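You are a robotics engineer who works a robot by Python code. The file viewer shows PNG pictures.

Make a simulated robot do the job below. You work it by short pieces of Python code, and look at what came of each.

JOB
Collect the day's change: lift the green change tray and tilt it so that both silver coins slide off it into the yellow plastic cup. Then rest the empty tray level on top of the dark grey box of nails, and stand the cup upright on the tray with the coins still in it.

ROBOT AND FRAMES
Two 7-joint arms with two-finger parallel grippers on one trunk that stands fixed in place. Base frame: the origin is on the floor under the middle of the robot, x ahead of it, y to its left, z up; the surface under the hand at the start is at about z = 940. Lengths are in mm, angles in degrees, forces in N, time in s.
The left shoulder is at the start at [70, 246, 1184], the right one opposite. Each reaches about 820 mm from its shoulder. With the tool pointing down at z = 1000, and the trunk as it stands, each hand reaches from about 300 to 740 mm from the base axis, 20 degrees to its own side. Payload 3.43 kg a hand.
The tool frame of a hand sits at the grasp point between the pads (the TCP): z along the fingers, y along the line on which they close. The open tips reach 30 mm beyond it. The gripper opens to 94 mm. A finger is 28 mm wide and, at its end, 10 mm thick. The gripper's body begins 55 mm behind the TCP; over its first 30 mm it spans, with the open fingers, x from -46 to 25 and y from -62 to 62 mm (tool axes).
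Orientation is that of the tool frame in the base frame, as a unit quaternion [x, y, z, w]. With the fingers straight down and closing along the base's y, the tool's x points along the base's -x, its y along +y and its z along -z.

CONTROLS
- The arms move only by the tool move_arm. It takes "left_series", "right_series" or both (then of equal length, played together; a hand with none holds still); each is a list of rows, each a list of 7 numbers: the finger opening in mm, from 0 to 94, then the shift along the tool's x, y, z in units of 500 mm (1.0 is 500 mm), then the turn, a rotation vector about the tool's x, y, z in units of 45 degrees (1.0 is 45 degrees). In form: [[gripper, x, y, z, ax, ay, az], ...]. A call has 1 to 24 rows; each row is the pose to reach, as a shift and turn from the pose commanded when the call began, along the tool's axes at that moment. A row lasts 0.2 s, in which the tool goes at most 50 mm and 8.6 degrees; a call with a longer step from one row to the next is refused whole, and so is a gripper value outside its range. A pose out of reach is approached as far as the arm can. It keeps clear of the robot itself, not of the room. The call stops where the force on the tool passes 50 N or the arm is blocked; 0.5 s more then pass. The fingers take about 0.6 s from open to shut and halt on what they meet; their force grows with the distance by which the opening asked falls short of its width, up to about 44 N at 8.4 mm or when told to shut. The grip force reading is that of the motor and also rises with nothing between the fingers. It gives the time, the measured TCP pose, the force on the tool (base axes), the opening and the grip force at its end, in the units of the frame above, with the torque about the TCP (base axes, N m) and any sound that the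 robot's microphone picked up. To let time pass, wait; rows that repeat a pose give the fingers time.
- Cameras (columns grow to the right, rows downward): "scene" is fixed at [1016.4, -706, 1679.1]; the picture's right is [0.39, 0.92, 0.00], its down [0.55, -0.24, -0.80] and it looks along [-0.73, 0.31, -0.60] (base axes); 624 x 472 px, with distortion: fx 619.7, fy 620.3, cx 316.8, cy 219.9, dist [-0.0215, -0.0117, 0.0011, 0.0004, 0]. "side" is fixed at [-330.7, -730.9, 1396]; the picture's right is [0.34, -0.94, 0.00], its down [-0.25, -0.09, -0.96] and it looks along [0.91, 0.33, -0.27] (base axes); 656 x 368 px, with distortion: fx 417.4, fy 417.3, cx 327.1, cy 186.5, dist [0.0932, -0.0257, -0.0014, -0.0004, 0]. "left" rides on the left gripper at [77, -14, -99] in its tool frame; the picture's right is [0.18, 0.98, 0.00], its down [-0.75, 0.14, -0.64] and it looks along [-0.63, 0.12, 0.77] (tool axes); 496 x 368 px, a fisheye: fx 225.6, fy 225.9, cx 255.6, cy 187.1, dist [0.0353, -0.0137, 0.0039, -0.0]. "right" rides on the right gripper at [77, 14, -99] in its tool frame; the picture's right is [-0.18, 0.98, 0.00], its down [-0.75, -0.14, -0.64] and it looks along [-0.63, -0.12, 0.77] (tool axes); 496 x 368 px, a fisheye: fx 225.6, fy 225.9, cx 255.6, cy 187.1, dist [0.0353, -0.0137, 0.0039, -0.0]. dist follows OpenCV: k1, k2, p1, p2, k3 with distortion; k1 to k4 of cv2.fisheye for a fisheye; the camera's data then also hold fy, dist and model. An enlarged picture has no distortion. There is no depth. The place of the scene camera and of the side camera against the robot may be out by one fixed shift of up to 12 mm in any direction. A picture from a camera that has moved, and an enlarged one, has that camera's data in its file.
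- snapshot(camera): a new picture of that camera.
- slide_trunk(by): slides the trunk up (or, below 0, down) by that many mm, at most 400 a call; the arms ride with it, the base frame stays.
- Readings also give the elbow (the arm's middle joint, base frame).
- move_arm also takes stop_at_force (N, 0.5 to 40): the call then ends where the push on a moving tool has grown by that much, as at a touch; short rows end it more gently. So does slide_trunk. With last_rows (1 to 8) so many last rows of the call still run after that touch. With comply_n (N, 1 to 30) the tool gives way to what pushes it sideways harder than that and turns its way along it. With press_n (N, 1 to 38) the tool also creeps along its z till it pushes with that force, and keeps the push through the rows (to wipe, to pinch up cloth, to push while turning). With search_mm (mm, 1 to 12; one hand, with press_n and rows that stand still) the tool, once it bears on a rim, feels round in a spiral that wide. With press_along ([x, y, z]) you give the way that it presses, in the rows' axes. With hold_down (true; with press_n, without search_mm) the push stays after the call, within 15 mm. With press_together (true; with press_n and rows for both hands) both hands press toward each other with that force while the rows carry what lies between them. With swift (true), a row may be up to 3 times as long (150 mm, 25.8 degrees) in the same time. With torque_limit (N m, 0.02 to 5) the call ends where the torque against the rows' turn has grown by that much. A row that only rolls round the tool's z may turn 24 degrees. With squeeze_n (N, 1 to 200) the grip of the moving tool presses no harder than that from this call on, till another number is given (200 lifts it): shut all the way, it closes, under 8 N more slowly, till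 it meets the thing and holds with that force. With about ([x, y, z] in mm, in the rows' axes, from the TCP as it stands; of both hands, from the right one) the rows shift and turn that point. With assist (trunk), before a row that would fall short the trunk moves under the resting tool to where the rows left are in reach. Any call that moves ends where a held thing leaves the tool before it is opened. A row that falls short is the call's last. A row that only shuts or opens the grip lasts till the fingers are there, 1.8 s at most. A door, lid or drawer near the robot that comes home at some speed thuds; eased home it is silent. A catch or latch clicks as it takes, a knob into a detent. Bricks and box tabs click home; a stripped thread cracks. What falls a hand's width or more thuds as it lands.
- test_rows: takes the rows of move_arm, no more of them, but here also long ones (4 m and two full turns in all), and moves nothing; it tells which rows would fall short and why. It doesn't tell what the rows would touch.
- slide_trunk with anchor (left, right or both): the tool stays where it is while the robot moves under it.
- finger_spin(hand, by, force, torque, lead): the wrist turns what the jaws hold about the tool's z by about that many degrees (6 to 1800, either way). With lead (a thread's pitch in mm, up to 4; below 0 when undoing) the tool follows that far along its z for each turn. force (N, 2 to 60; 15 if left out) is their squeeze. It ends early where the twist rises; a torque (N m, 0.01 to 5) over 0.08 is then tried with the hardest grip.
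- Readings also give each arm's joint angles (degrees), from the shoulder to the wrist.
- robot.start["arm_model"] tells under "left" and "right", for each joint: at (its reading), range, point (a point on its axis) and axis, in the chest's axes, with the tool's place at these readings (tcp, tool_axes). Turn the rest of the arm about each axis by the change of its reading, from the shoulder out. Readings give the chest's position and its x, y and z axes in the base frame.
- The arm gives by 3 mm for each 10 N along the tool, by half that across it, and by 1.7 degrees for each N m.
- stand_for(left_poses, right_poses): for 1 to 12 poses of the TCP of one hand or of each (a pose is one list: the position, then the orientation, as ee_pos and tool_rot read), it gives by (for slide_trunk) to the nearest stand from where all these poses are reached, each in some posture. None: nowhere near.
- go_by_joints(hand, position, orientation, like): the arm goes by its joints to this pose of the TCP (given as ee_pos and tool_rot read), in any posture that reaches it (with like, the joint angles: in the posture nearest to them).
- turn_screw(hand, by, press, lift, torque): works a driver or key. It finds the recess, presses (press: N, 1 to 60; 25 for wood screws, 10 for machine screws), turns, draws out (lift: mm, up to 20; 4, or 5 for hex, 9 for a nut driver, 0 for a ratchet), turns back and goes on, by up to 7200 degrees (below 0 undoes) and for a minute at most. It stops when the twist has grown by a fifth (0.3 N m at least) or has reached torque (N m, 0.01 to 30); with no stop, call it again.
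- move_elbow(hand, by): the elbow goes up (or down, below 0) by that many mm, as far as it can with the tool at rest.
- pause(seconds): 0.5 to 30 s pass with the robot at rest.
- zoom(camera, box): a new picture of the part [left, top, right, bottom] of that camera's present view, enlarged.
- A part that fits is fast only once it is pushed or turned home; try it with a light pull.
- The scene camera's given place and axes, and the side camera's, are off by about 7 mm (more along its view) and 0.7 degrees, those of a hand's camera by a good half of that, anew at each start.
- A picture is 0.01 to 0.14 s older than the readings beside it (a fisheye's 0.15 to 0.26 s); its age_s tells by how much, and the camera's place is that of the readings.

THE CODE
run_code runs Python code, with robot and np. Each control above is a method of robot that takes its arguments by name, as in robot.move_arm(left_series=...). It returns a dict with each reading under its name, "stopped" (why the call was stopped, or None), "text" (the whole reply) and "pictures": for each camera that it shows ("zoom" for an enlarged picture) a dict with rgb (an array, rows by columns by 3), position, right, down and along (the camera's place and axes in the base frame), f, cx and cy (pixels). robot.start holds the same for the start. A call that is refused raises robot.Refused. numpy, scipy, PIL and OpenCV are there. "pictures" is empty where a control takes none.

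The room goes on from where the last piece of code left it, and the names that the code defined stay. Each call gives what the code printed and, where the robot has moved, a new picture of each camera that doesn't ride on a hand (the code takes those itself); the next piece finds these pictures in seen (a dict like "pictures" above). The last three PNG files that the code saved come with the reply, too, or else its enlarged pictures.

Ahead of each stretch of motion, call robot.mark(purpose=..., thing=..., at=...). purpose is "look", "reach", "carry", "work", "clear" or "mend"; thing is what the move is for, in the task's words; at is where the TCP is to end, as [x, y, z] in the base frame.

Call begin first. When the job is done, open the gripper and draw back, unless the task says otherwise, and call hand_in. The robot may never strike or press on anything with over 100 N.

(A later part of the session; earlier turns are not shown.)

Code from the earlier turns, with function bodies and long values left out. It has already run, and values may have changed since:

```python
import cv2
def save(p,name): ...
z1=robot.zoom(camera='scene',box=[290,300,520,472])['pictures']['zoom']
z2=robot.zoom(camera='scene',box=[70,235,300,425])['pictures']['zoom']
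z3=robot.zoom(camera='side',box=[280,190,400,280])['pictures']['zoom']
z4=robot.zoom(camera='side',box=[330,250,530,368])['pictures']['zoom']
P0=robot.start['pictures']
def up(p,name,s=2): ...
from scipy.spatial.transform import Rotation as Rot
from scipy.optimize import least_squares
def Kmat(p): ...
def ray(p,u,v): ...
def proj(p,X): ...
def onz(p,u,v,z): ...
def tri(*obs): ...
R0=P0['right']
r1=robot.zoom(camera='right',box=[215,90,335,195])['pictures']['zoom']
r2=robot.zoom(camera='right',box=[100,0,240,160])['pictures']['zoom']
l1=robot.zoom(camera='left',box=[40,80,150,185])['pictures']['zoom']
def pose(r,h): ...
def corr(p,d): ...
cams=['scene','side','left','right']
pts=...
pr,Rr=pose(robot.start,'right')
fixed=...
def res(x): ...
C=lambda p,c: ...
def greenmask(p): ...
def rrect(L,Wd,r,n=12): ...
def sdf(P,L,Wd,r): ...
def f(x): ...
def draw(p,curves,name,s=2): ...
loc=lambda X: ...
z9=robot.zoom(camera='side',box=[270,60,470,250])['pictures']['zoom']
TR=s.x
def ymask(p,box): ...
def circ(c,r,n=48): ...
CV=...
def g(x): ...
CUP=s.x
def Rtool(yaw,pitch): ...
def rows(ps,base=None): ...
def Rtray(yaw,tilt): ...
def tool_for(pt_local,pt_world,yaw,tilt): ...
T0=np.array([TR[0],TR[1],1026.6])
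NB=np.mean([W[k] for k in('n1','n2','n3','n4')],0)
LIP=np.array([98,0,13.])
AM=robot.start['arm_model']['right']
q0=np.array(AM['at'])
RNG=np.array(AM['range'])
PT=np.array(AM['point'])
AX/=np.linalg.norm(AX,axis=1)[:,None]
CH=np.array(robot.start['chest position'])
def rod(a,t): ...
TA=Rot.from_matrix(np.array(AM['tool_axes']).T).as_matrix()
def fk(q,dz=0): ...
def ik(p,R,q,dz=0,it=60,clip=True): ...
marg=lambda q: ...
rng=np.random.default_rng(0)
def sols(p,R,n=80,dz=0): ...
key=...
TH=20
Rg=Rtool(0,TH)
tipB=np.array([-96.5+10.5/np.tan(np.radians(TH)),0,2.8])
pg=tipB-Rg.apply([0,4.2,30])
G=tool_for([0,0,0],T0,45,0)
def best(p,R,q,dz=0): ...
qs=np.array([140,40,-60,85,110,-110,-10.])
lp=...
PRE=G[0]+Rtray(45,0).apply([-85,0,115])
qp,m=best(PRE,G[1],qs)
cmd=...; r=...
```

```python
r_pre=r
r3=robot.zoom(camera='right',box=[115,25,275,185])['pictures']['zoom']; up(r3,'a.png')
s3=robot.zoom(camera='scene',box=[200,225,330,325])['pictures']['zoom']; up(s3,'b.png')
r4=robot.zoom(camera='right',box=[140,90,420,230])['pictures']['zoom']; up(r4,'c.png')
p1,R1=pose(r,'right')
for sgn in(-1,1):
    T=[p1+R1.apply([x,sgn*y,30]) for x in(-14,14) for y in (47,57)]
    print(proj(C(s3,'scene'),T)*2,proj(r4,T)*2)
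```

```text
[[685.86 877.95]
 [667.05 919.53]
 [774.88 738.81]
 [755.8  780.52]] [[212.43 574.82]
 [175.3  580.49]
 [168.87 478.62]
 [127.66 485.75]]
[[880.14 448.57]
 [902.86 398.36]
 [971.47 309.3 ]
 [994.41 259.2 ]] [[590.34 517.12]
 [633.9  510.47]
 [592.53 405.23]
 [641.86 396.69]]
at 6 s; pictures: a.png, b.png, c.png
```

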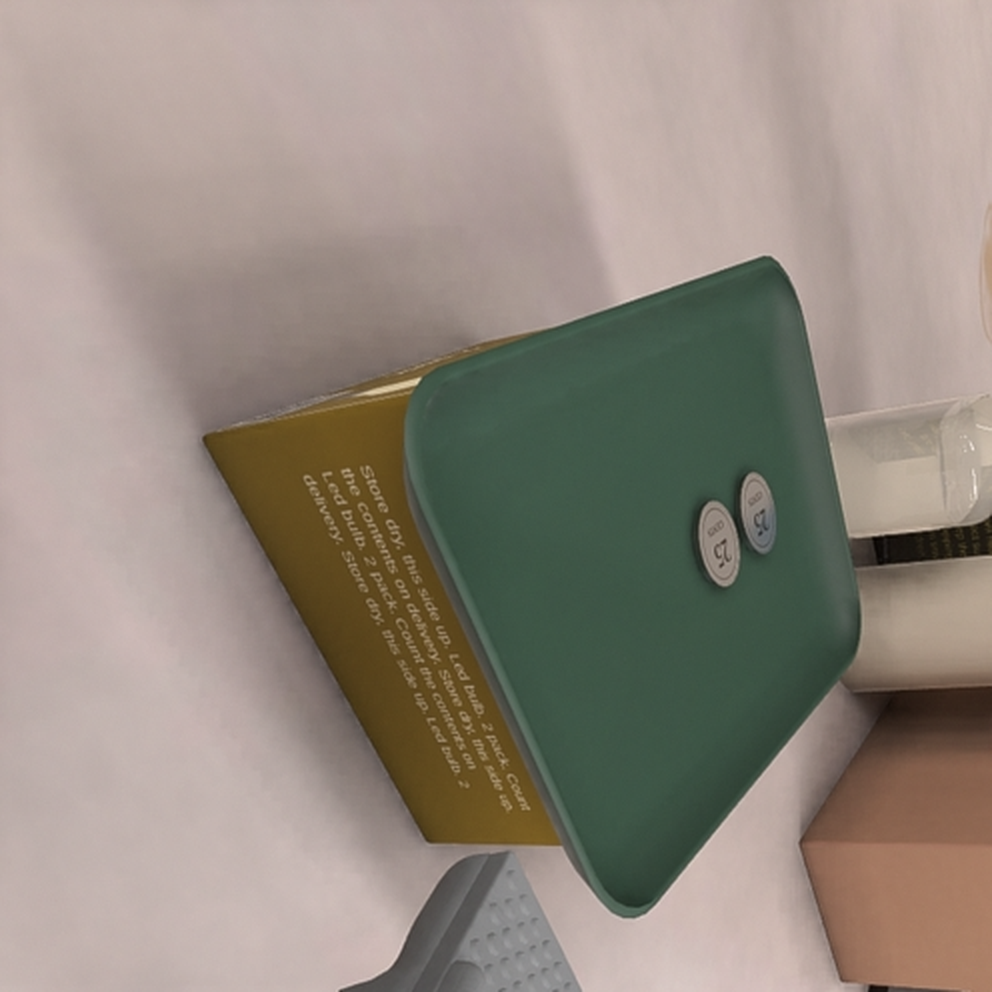

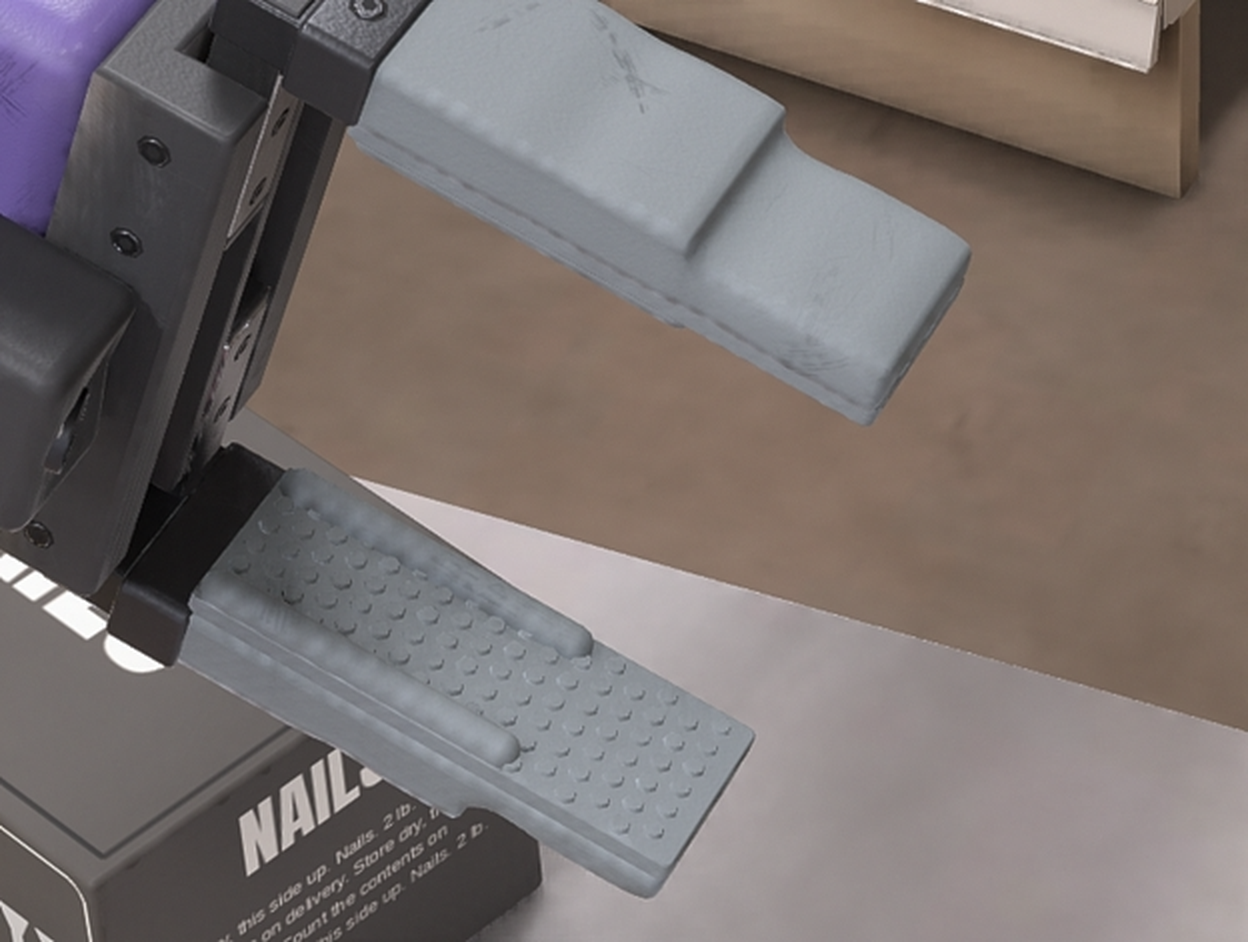

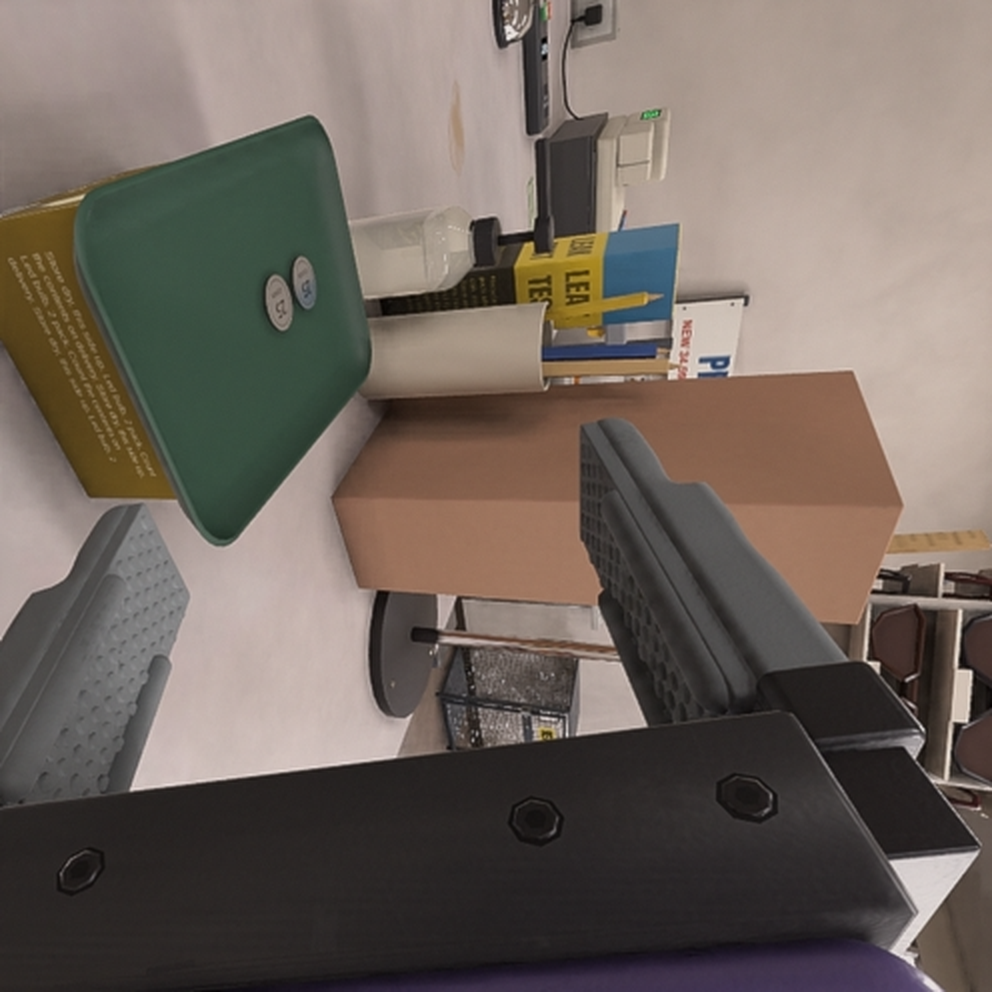

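```python
def corr(p,d):   # correction in the camera's own axes
    q=dict(p); M=np.array([p['right'],p['down'],p['along']]).T; R=Rot.from_rotvec(M@np.radians(d[3:6]))
    q['position']=np.array(p['position'])+M@d[:3]
    for k in ('right','down','along'): q[k]=R.apply(p[k])
    return q
H=lambda u,v:((u+.5)/2-.5,(v+.5)/2-.5)
pts['c1'].append(('right',r3,*H(719,543)));pts['c2'].append(('right',r3,*H(758.5,513)))
pts['b1b'].append(('right',r3,*H(202,437)))
pts['b3b']=[('right',r3,*H(426,842)),('side',z3,448,301),('scene',z1,131,399)]
pts['tb']=[('right',r4,*H(333,498)),('side',z9,*H(667,644)),('right',R0,*H(554,405))]
pts['tt']=[('right',r4,*H(902,505)),('side',z9,*H(681,103)),('scene',P0['scene'],609,384)]
tips=[('scene',s3,*H(668,867),(-1,-1)),('scene',s3,*H(754,732),(1,-1)),('scene',s3,*H(868,427),(-1,1)),
('right',r4,*H(190,598),(-1,-1)),('right',r4,*H(141,504),(1,-1)),('right',r4,*H(581,531),(-1,1)),('right',r4,*H(581,424),(1,1))]
names=list(pts); X0=np.array([tri(*[o[1:] for o in pts[n]])[0] for n in names])
def res(x):
    D={c:x[6*i:6*i+6] for i,c in enumerate(cams)};tp=x[24:28];X=x[28:].reshape(-1,3);r=[]
    for c in cams:
        s=(9,0.6) if c in('scene','side') else (2.5,0.3)
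        r+=list(D[c][:3]/s[0])+list(D[c][3:]/s[1])
    r+=list((tp-[13.5,47,30,0])/[1,2,3,1])
    for n,Xi in zip(names,X):
        for c,p,u,v in pts[n]: r+=list((proj(corr(p,D[c]),Xi)[0]-[u,v])/1.0)
    for c,p,u,v,Xi in fixed: r+=list((proj(corr(p,D[c]),Xi+[0,0,30-tp[2]])[0]-[u,v])/(5 if c=='scene' else 2))
    for c,p,u,v,(a,b) in tips: r+=list((proj(corr(p,D[c]),p1+R1.apply([a*tp[0]+tp[3],b*tp[1],tp[2]]))[0]-[u,v])/(2.5 if c=='scene' else 1))
    I=dict(zip(names,X))
    for g_ in (['n1','n2','n3','n4'],['n2b','n1b','n4b','b1b','b2b','b3b','tb'],['c1','c2']):
        zs=np.array([I[n][2] for n in g_]); r+=list((zs-zs.mean())/0.5)
    return np.array(r)
s=least_squares(res,np.r_[np.zeros(24),13.5,47,30,0,X0.ravel()])
D={c:s.x[6*i:6*i+6] for i,c in enumerate(cams)}
for c in cams: print(c,D[c])
print('tip',s.x[24:28]); W=dict(zip(names,s.x[28:].reshape(-1,3)))
for n in names: print(n,W[n])
print(s.cost,abs(s.fun).max())
RS=[]
for p in [C(z1,'scene'),C(r1,'right'),C(l1,'left'),C(r3,'right')]:
    c=greenmask(p)[::6]; rs=[ray(p,*uv) for uv in c]; RS.append((rs[0][0],np.array([r[1] for r in rs])))
s=least_squares(f,TR,loss='cauchy',f_scale=0.3); print(s.x,np.median(abs(s.fun))); TR=s.x
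RT=Rot.from_euler('z',TR[3],degrees=True); rim=RT.apply(rrect(*TR[4:7]))+TR[:3]
CV=[(C(z2,'scene'),CV[0][1]),(C(z4,'side'),CV[1][1]),(C(r2,'right'),CV[2][1])]
s=least_squares(g,CUP,jac=lambda x:np.array([(g(x+e*0.1)-g(x-e*0.1))/0.2 for e in np.eye(5)]).T,loss='soft_l1'); print('cup',s.x,np.std(s.fun)); CUP=s.x
draw(C(r3,'right'),[rim],'a.png'); draw(C(z2,'scene'),[circ(CUP[:3],CUP[3]),circ([*CUP[:2],W['n2b'][2]],CUP[4])],'b.png')
```

```text
scene [-0.9   6.65 10.89 -0.32 -0.63  0.1 ]
side [ 8.27 -0.25 -5.61  0.07 -0.34  0.3 ]
left [ 1.45  0.13  1.3  -0.13  0.26  0.02]
right [ 3.3  -3.6   2.12  0.45  0.29  0.53]
tip [13.67 48.24 29.84  0.06]
c1 [ 607.17 -408.14 1029.43]
c2 [ 628.18 -386.95 1029.46]
n1 [ 224.93 -584.24 1007.59]
n2 [ 262.94 -664.89 1007.73]
n3 [ 370.29 -613.84 1007.77]
n4 [ 330.98 -533.79 1008.  ]
n2b [ 262.63 -664.79  939.51]
n1b [ 224.58 -584.35  939.92]
n4b [ 332.9  -534.55  939.65]
cup [ 409.36 -714.55 1037.48]
b1b [ 509.   -421.97  939.73]
b2b [ 593.29 -338.09  939.6 ]
b2t [ 593.09 -339.04 1023.65]
b3b [ 592.55 -506.49  939.52]
tb [ 857.92 -446.99  939.63]
tt [ 856.68 -446.49 1352.19]
23.8949400493081 1.7695307547703003
[ 592.95 -422.56 1037.01   45.05  195.9   127.91   18.27] 0.8320896259667254
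cup [ 409.25 -714.49 1038.75   35.81   29.21] 2.213664019001783
at 6 s; pictures: a.png, b.png
```

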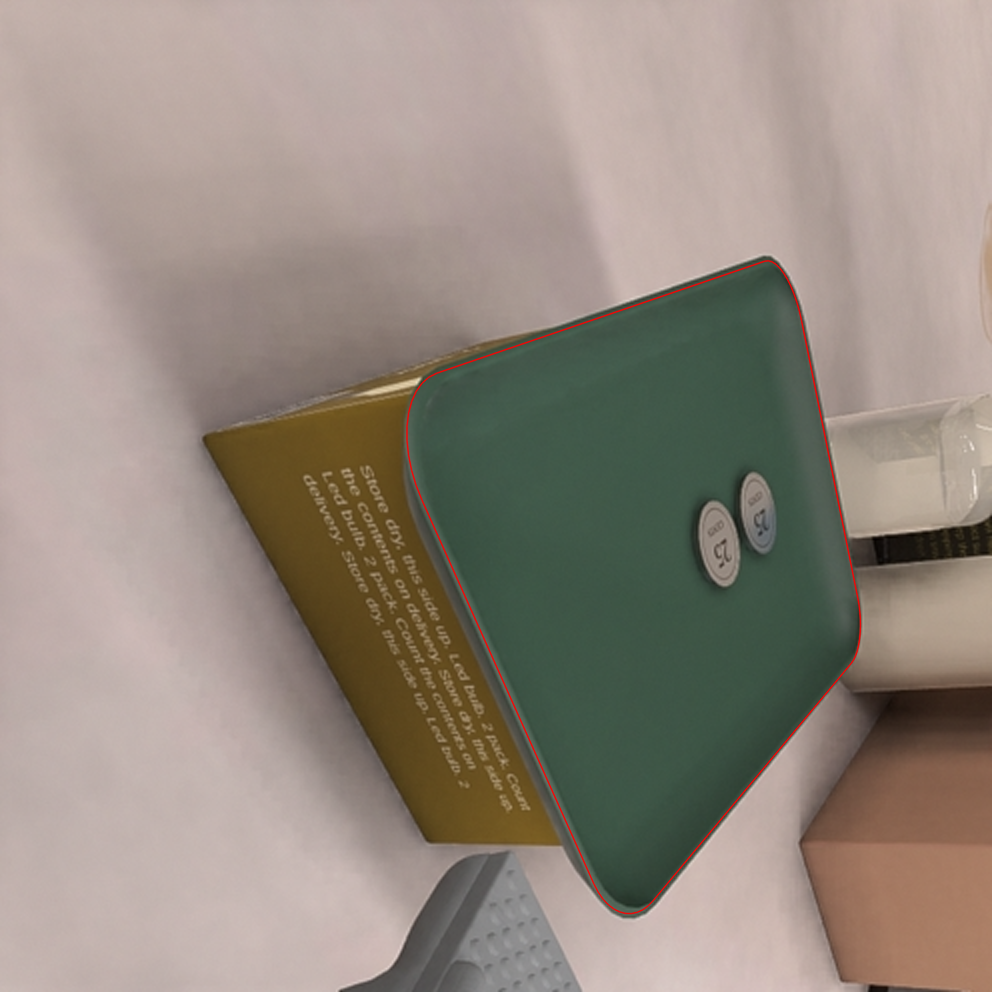

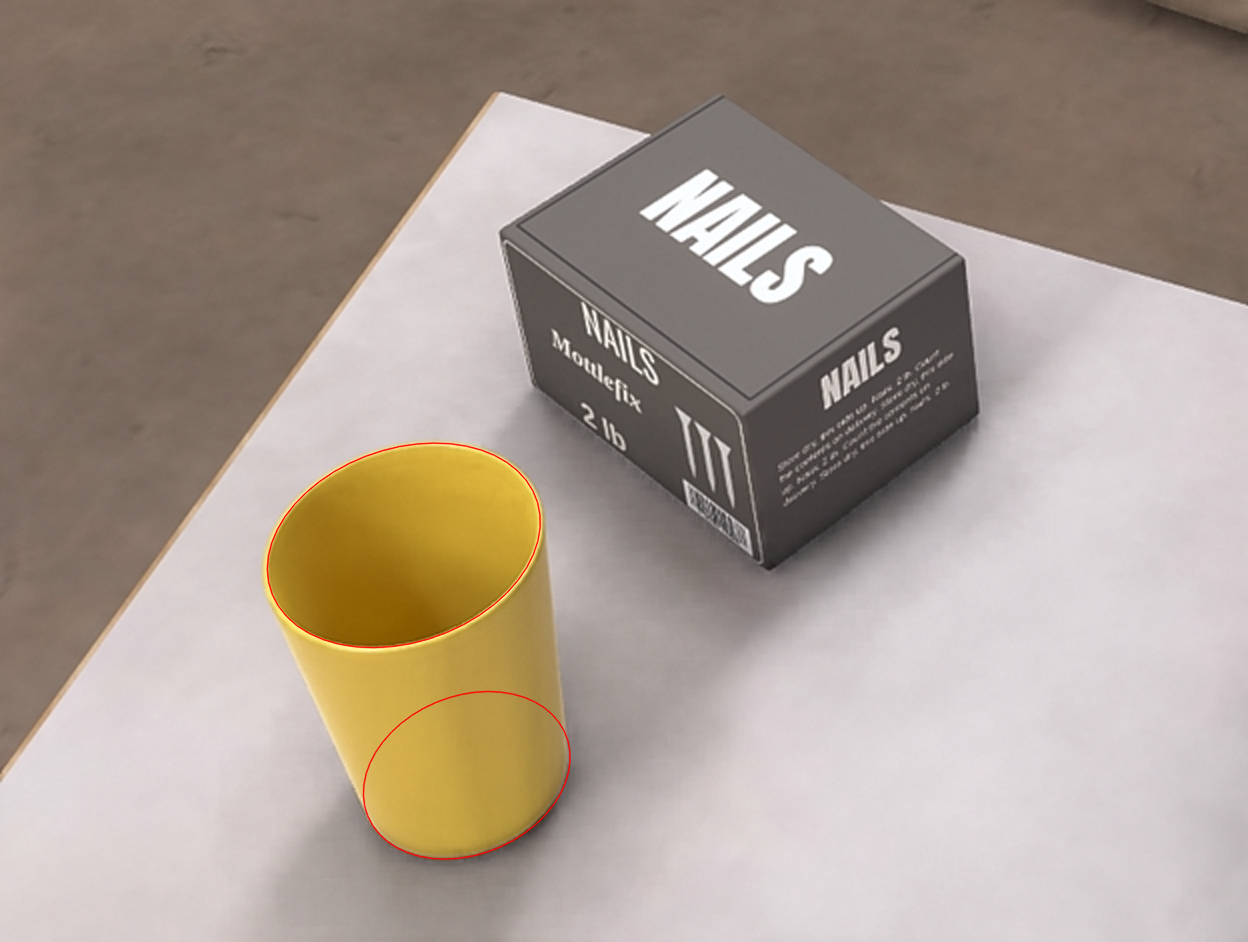

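```python
T0=np.array([TR[0],TR[1],1023.8]); NB=np.mean([W[k] for k in('n1','n2','n3','n4')],0); print(NB)
G=tool_for([0,0,0],T0,45,0); print(G[0])
for py in (15,5,-10):
    h=Rtray(py,0).apply([1,0,0]); lp=np.array([CUP[0],CUP[1],1050])-14*h
    ps=[(G[0]-G[1].apply([0,0,50]),G[1],40),(*G,40),(*tool_for([0,0,0],T0+[0,0,60],45,0),0),(*tool_for(LIP,lp+[0,0,35],py,0),0)]
    ps+=[(*tool_for(LIP,lp+[0,0,10*(t<40)],py,t),0) for t in (20,40,60,70,80,40)]
    ps+=[(*tool_for([0,0,0],NB+[0,0,60],25.4,0),0),(*tool_for([0,0,0],NB,25.4,0),0)]
    ps+=[(ps[-1][0]-ps[-1][1].apply([0,0,60]),ps[-1][1],40),([300,-700,1160],Rtool(25,60),94),([CUP[0],CUP[1],1100],Rtool(25,90),94),([CUP[0],CUP[1],1020],Rtool(25,90),94),([NB[0],NB[1],1130],Rtool(25,90),94),([NB[0],NB[1],1090],Rtool(25,90),94),([NB[0],NB[1],1220],Rtool(25,90),94)]
    t=robot.test_rows(right_series=rows(ps)); print(py,t['text'])
```

```text
[ 297.28 -599.19 1007.77]
[ 524.17 -491.35 1032.91]
15 every row is in reach
5 every row is in reach
-10 every row is in reach
at 6 s; pictures: scene, side
```

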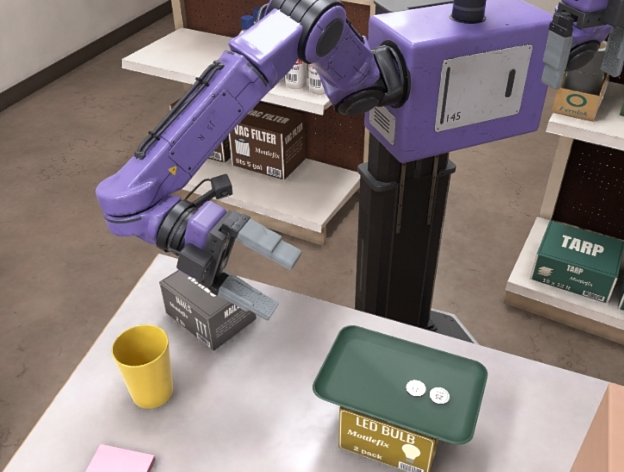

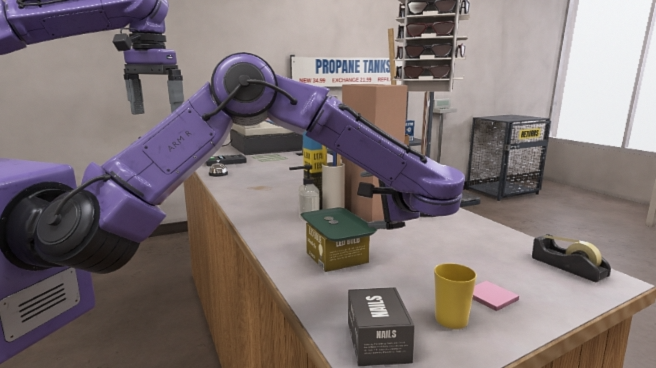

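```python
from scipy.spatial.transform import Slerp
from math import comb
def ease(n): t=np.arange(1,n+1)/n; return (1-np.cos(np.pi*t))/2
def bez(P,t): P=np.array(P,float);n=len(P)-1; return sum(comb(n,i)*t**i*(1-t)**(n-i)*P[i] for i in range(n+1))
def show(r): print({k:r[k] for k in r if k.startswith('right') or k in('t','stopped') or 'sound' in k}); print([l for l in r['text'].split('\n') if not l.startswith(('left','right','chest a','t:'))])
def go(ps,**kw):
    global cmd
    r=robot.move_arm(right_series=rows(ps),**kw)
    cmd=[np.array(ps[-1][0],float),ps[-1][1]] if not r['stopped'] else list(pose(r,'right'))
    show(r); p,R=pose(r,'right'); print('err',p-ps[-1][0],np.degrees((R*ps[-1][1].inv()).as_rotvec()))
    return r
RT=Rtray(45,0)
ctrl=[cmd[0],G[0]+RT.apply([-75,0,27]),G[0]]
ps=[(bez(ctrl,t),G[1],94-58*min(1,t*1.15)) for t in ease(10)]
r=go(ps)
h1=robot.zoom(camera='right',box=[170,60,340,230])['pictures']['zoom']; draw(C(h1,'right'),[rim],'a.png')
s1=robot.zoom(camera='scene',box=[270,300,420,415])['pictures']['zoom']
def fingers(r):
    p,R=pose(r,'right');w=r['right_width']/2+1.2
    return [p+R.apply([[-13.7,s*w,30],[13.7,s*w,30],[13.7,s*w,-20],[-13.7,s*w,-20]]) for s in(-1,1)]
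draw(C(s1,'scene'),[rim]+fingers(r),'b.png')
```

```text
{'stopped': None, 't': 8.2, 'right_ee_pos': [523.1, -493.5, 1031.8], 'right_tool_rot': [0.315, 0.758, 0.528, 0.219], 'right_wrist_force': [-0.1, -0.4, -0.3], 'right_ft_torque': [0.03, -0.02, 0.0], 'right_width': 36.3, 'right_finger_force': 0.0, 'right_joint angles': [124.6, 23.7, -44.5, 84.2, 130.8, -113.4, -11.6], 'right_elbow': [294.8, -382.2, 1312.3], "right joints allow a turn about the tool's z of": [190.0, -170.0]}
['trunk travel left (down, up): [-764.0, 76.0]', 'chest position: [0.6, -0.8, 1182.9]']
err [-1.07 -2.15 -1.11] [-0.18  0.23 -0.11]
at 8 s; pictures: scene, side, a.png, b.png
```

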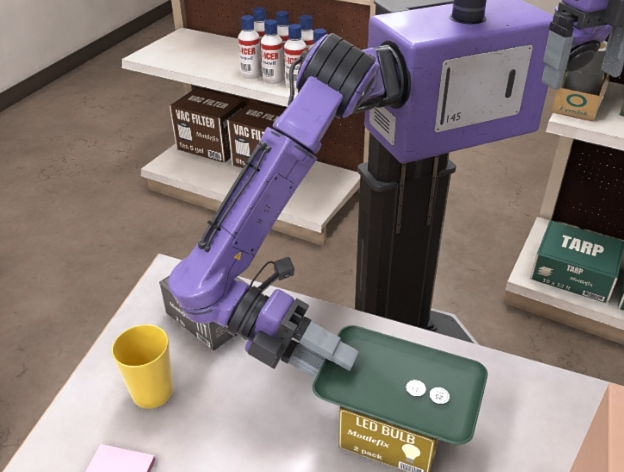

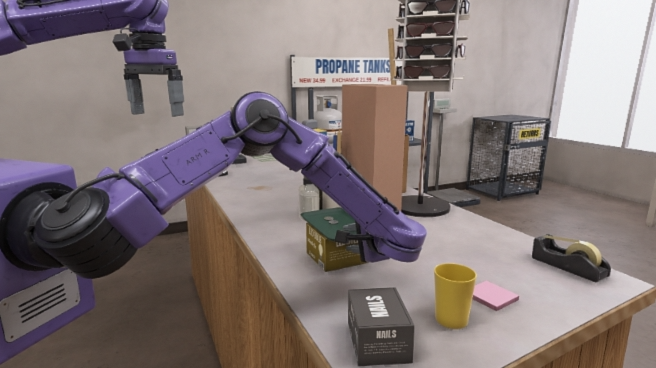

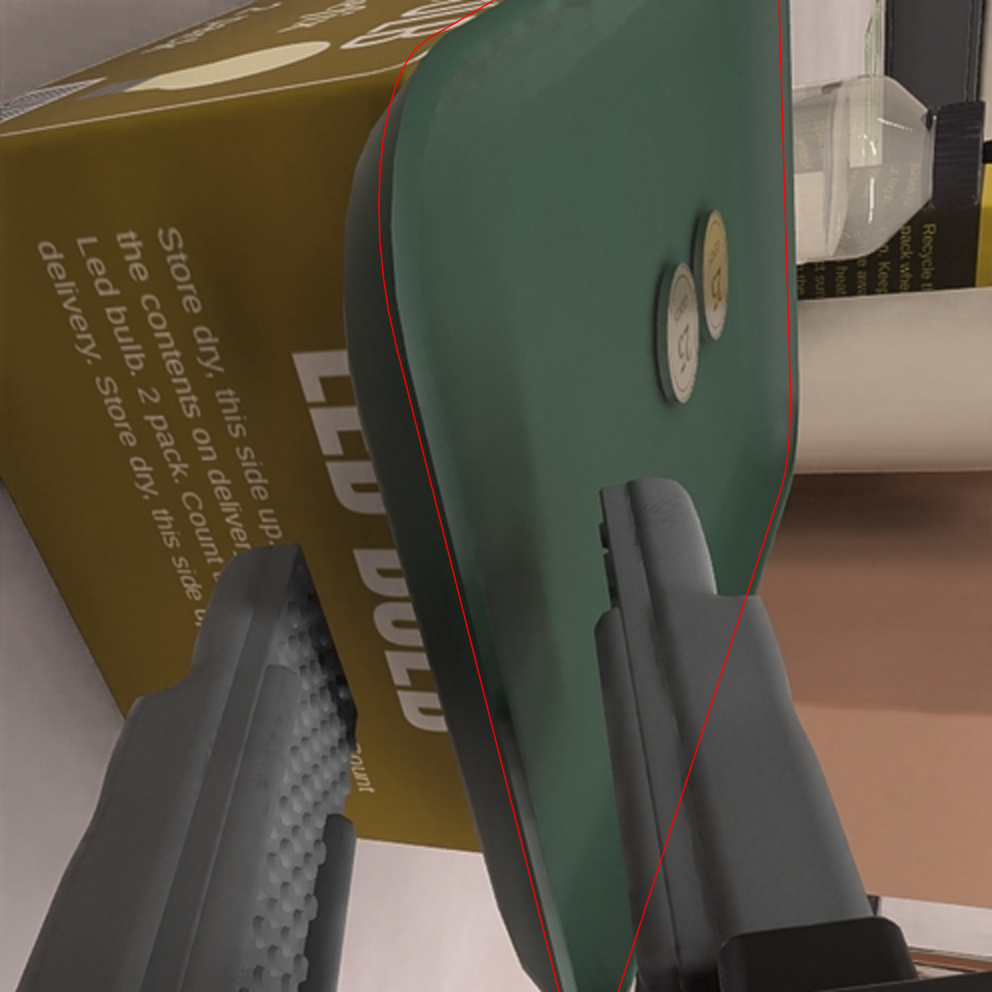

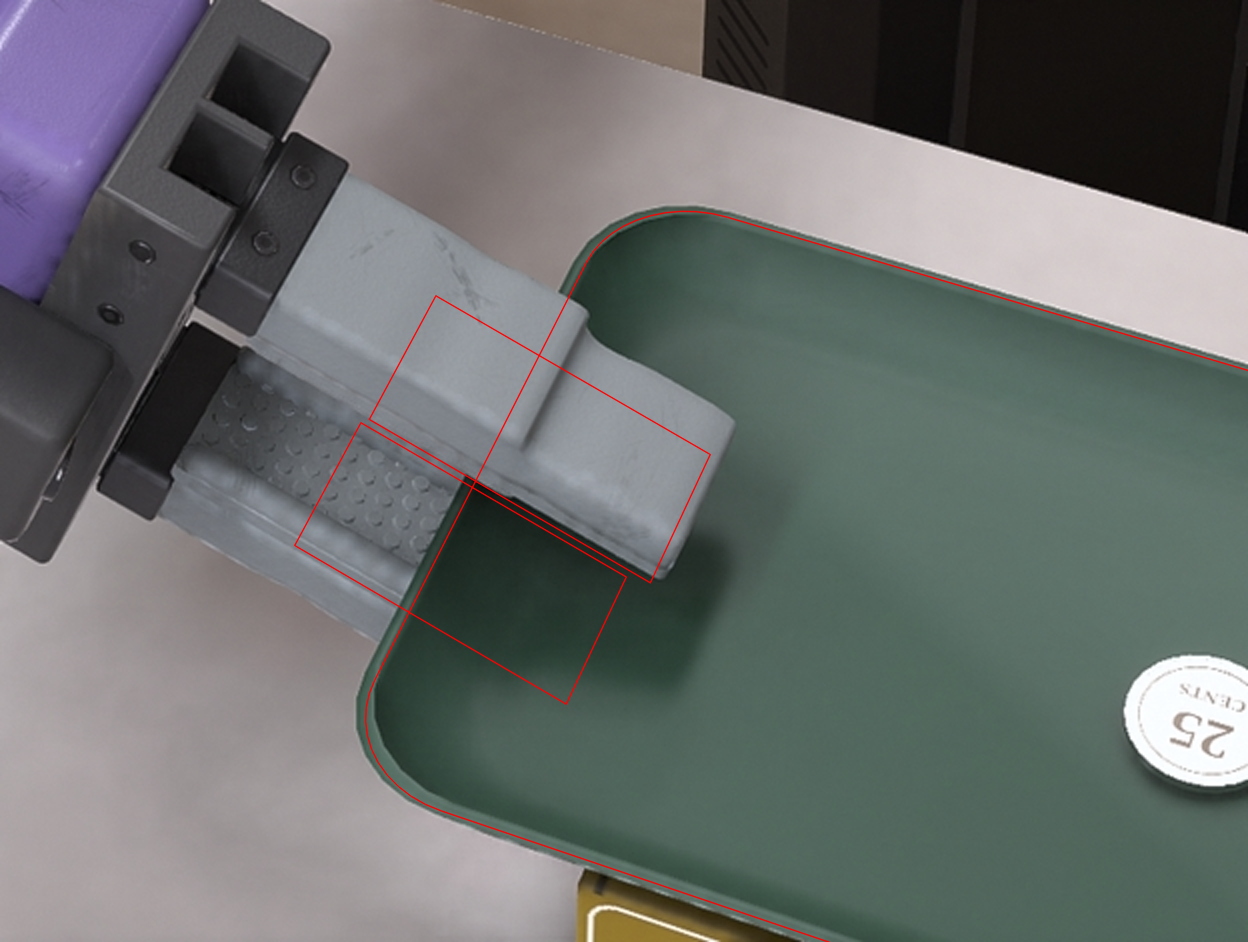

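```python
pt=cmd[0]+[0.4,0.8,2.0]
r=go([(pt,G[1],w) for w in (28,20,13,0)])
h1=robot.zoom(camera='right',box=[170,60,340,230])['pictures']['zoom']; draw(C(h1,'right'),[rim],'a.png')
s1=robot.zoom(camera='scene',box=[290,300,520,472])['pictures']['zoom']; draw(C(s1,'scene'),[rim],'b.png')
```

```text
{'stopped': None, 't': 9.9, 'right_ee_pos': [524.1, -492.3, 1033.9], 'right_tool_rot': [0.316, 0.758, 0.526, 0.218], 'right_wrist_force': [0.4, -0.8, -0.6], 'right_mean force': [0.09, 0.0, -0.03], 'right_ft_torque': [-0.08, 0.06, -0.01], 'right_width': 12.2, 'right_finger_force': 41.7, 'right_joint angles': [125.0, 23.2, -44.7, 84.6, 130.5, -113.1, -11.5], 'right_elbow': [292.3, -379.7, 1315.1], "right joints allow a turn about the tool's z of": [190.0, -170.0]}
['trunk travel left (down, up): [-764.0, 76.0]', 'chest position: [0.7, -1.0, 1182.9]']
err [-0.47 -1.75 -1.01] [-0.3   0.45 -0.18]
at 10 s; pictures: scene, side, a.png, b.png
```

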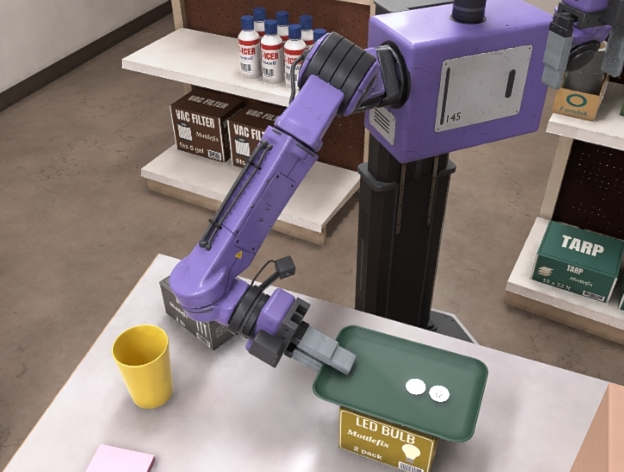

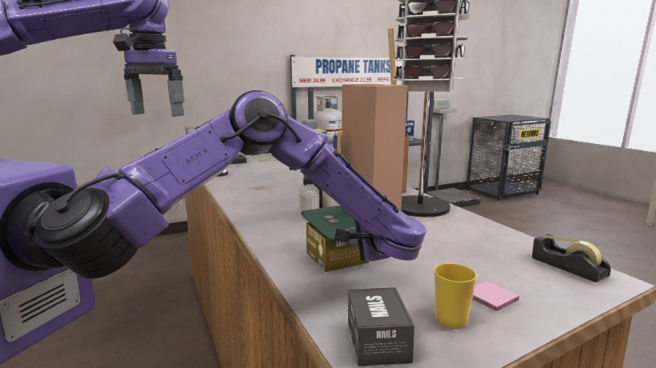

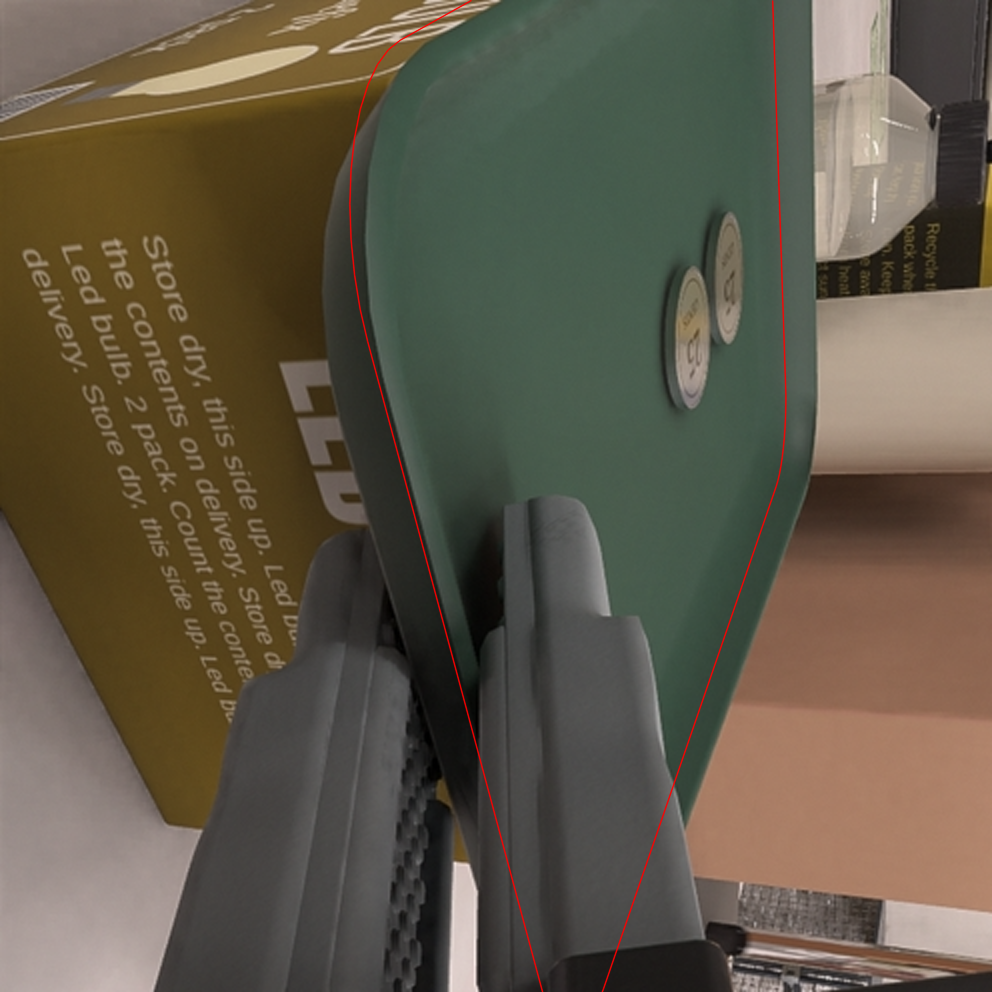

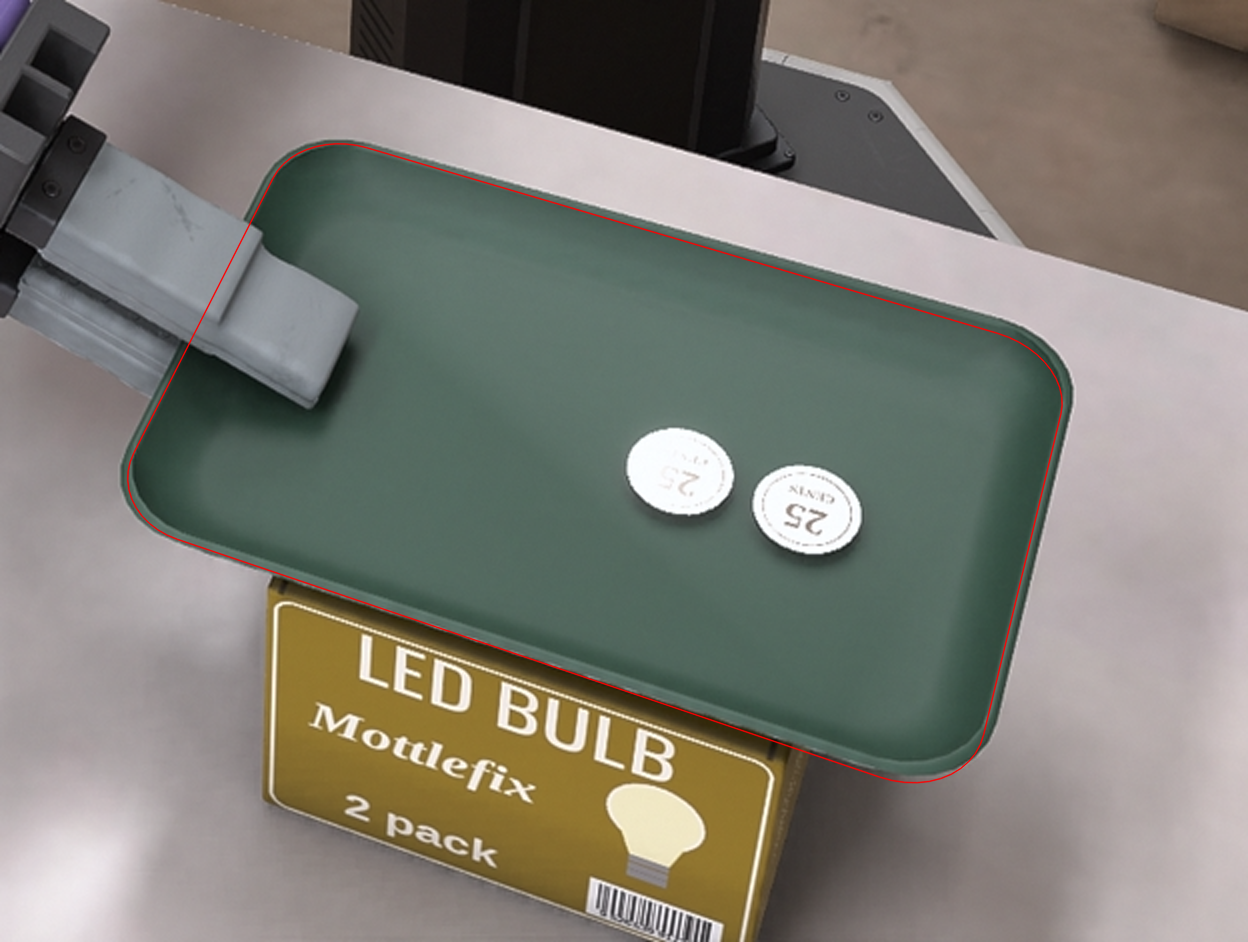

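```python
PY=5; hh=Rtray(PY,0).apply([1,0,0]); CC=np.array([CUP[0],CUP[1],1038.7])
pe,Re=tool_for(LIP,CC-12*hh+[0,0,32],PY,1.5)
robot.mark(purpose='carry',thing='green change tray',at=[float(v) for v in pe])
ctrl=[cmd[0],cmd[0]+[0,0,90],cmd[0]+[-40,-20,90],pe+[40,50,55],pe]
sl=Slerp([0,1],Rot.concatenate([cmd[1],Re]))
ps=[]
for t in ease(17):
    p=bez(ctrl,t); fr=np.linalg.norm((p-cmd[0])[:2])/np.linalg.norm((pe-cmd[0])[:2])
    ps.append((p,sl(min(1,fr)),0))
print(np.array([p[0] for p in ps]))
t=robot.test_rows(right_series=rows(ps)); print(t['text'])
if 'every row' in t['text']:
    r=go(ps)
    s2=robot.zoom(camera='scene',box=[40,200,260,420])['pictures']['zoom']
    d2=robot.zoom(camera='side',box=[380,190,560,350])['pictures']['zoom']
    h2=robot.zoom(camera='right',box=[170,30,350,250])['pictures']['zoom']
    up(s2,'a.png');up(d2,'b.png');up(h2,'c.png')
```

```text
[[ 524.55 -490.56 1037.94]
 [ 524.27 -490.7  1046.47]
 [ 522.97 -491.43 1059.  ]
 [ 519.21 -493.65 1073.47]
 [ 510.9  -498.79 1087.77]
 [ 495.69 -508.61 1100.15]
 [ 471.74 -524.6  1109.44]
 [ 438.6  -547.41 1115.07]
 [ 397.84 -576.23 1116.98]
 [ 353.05 -608.81 1115.39]
 [ 309.04 -641.84 1110.76]
 [ 270.54 -671.89 1103.75]
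 [ 240.8  -696.31 1095.29]
 [ 220.84 -713.92 1086.58]
 [ 209.45 -725.02 1078.97]
 [ 204.17 -730.81 1073.78]
 [ 202.72 -732.56 1071.93]]
every row is in reach
Traceback (most recent call last):
  File "code18", line 14, in <module>
    r=go(ps)
  File "code16", line 9, in go
    r=robot.move_arm(right_series=rows(ps),**kw)
Refused: row 10 steps farther than a row can; nothing moved
at 10 s; pictures: scene, side
```

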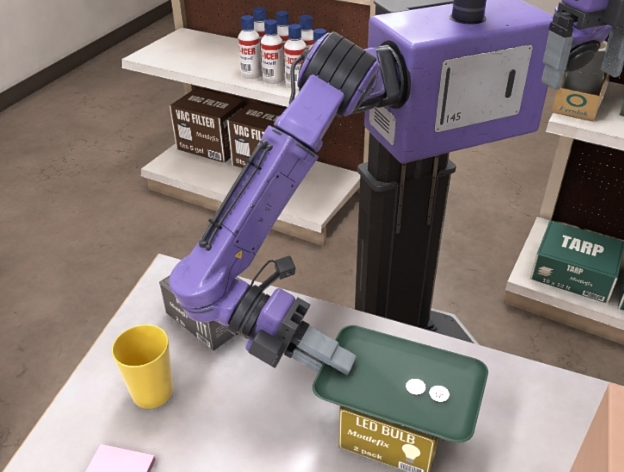

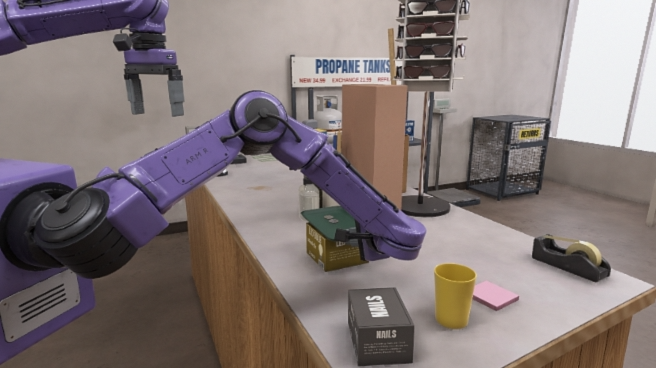

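```python
def arc(ctrl,n):
    ts=np.linspace(0,1,300);P=np.array([bez(ctrl,t) for t in ts]);L=np.r_[0,np.cumsum(np.linalg.norm(np.diff(P,axis=0),axis=1))]
    return [(bez(ctrl,np.interp(s*L[-1],L,ts)),s) for s in ease(n)]
ps=[]
for p,s_ in arc(ctrl,19):
    fr=np.linalg.norm((p-cmd[0])[:2])/np.linalg.norm((pe-cmd[0])[:2])
    ps.append((p,sl(min(1,fr)),0))
r=go(ps)
s2=robot.zoom(camera='scene',box=[40,200,260,420])['pictures']['zoom']
d2=robot.zoom(camera='side',box=[380,190,560,350])['pictures']['zoom']
h2=robot.zoom(camera='right',box=[170,30,350,250])['pictures']['zoom']
up(s2,'a.png');up(d2,'b.png');up(h2,'c.png')
```

```text
{'stopped': None, 't': 14.3, 'right_ee_pos': [202.3, -733.8, 1070.9], 'right_tool_rot': [0.558, 0.608, 0.417, 0.38], 'right_wrist_force': [0.1, -0.4, -1.0], 'right_ft_torque': [0.02, 0.06, -0.02], 'right_width': 12.2, 'right_finger_force': 41.7, 'right_joint angles': [155.5, 51.4, -93.5, 83.4, 131.8, -122.8, -4.3], 'right_elbow': [134.9, -491.1, 1327.8], "right joints allow a turn about the tool's z of": [180.0, -180.0]}
['trunk travel left (down, up): [-764.0, 76.0]', 'chest position: [0.6, 0.4, 1183.6]']
err [-0.42 -1.24 -1.03] [ 0.21 -0.2   0.04]
at 14 s; pictures: scene, side, a.png, b.png, c.png
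```

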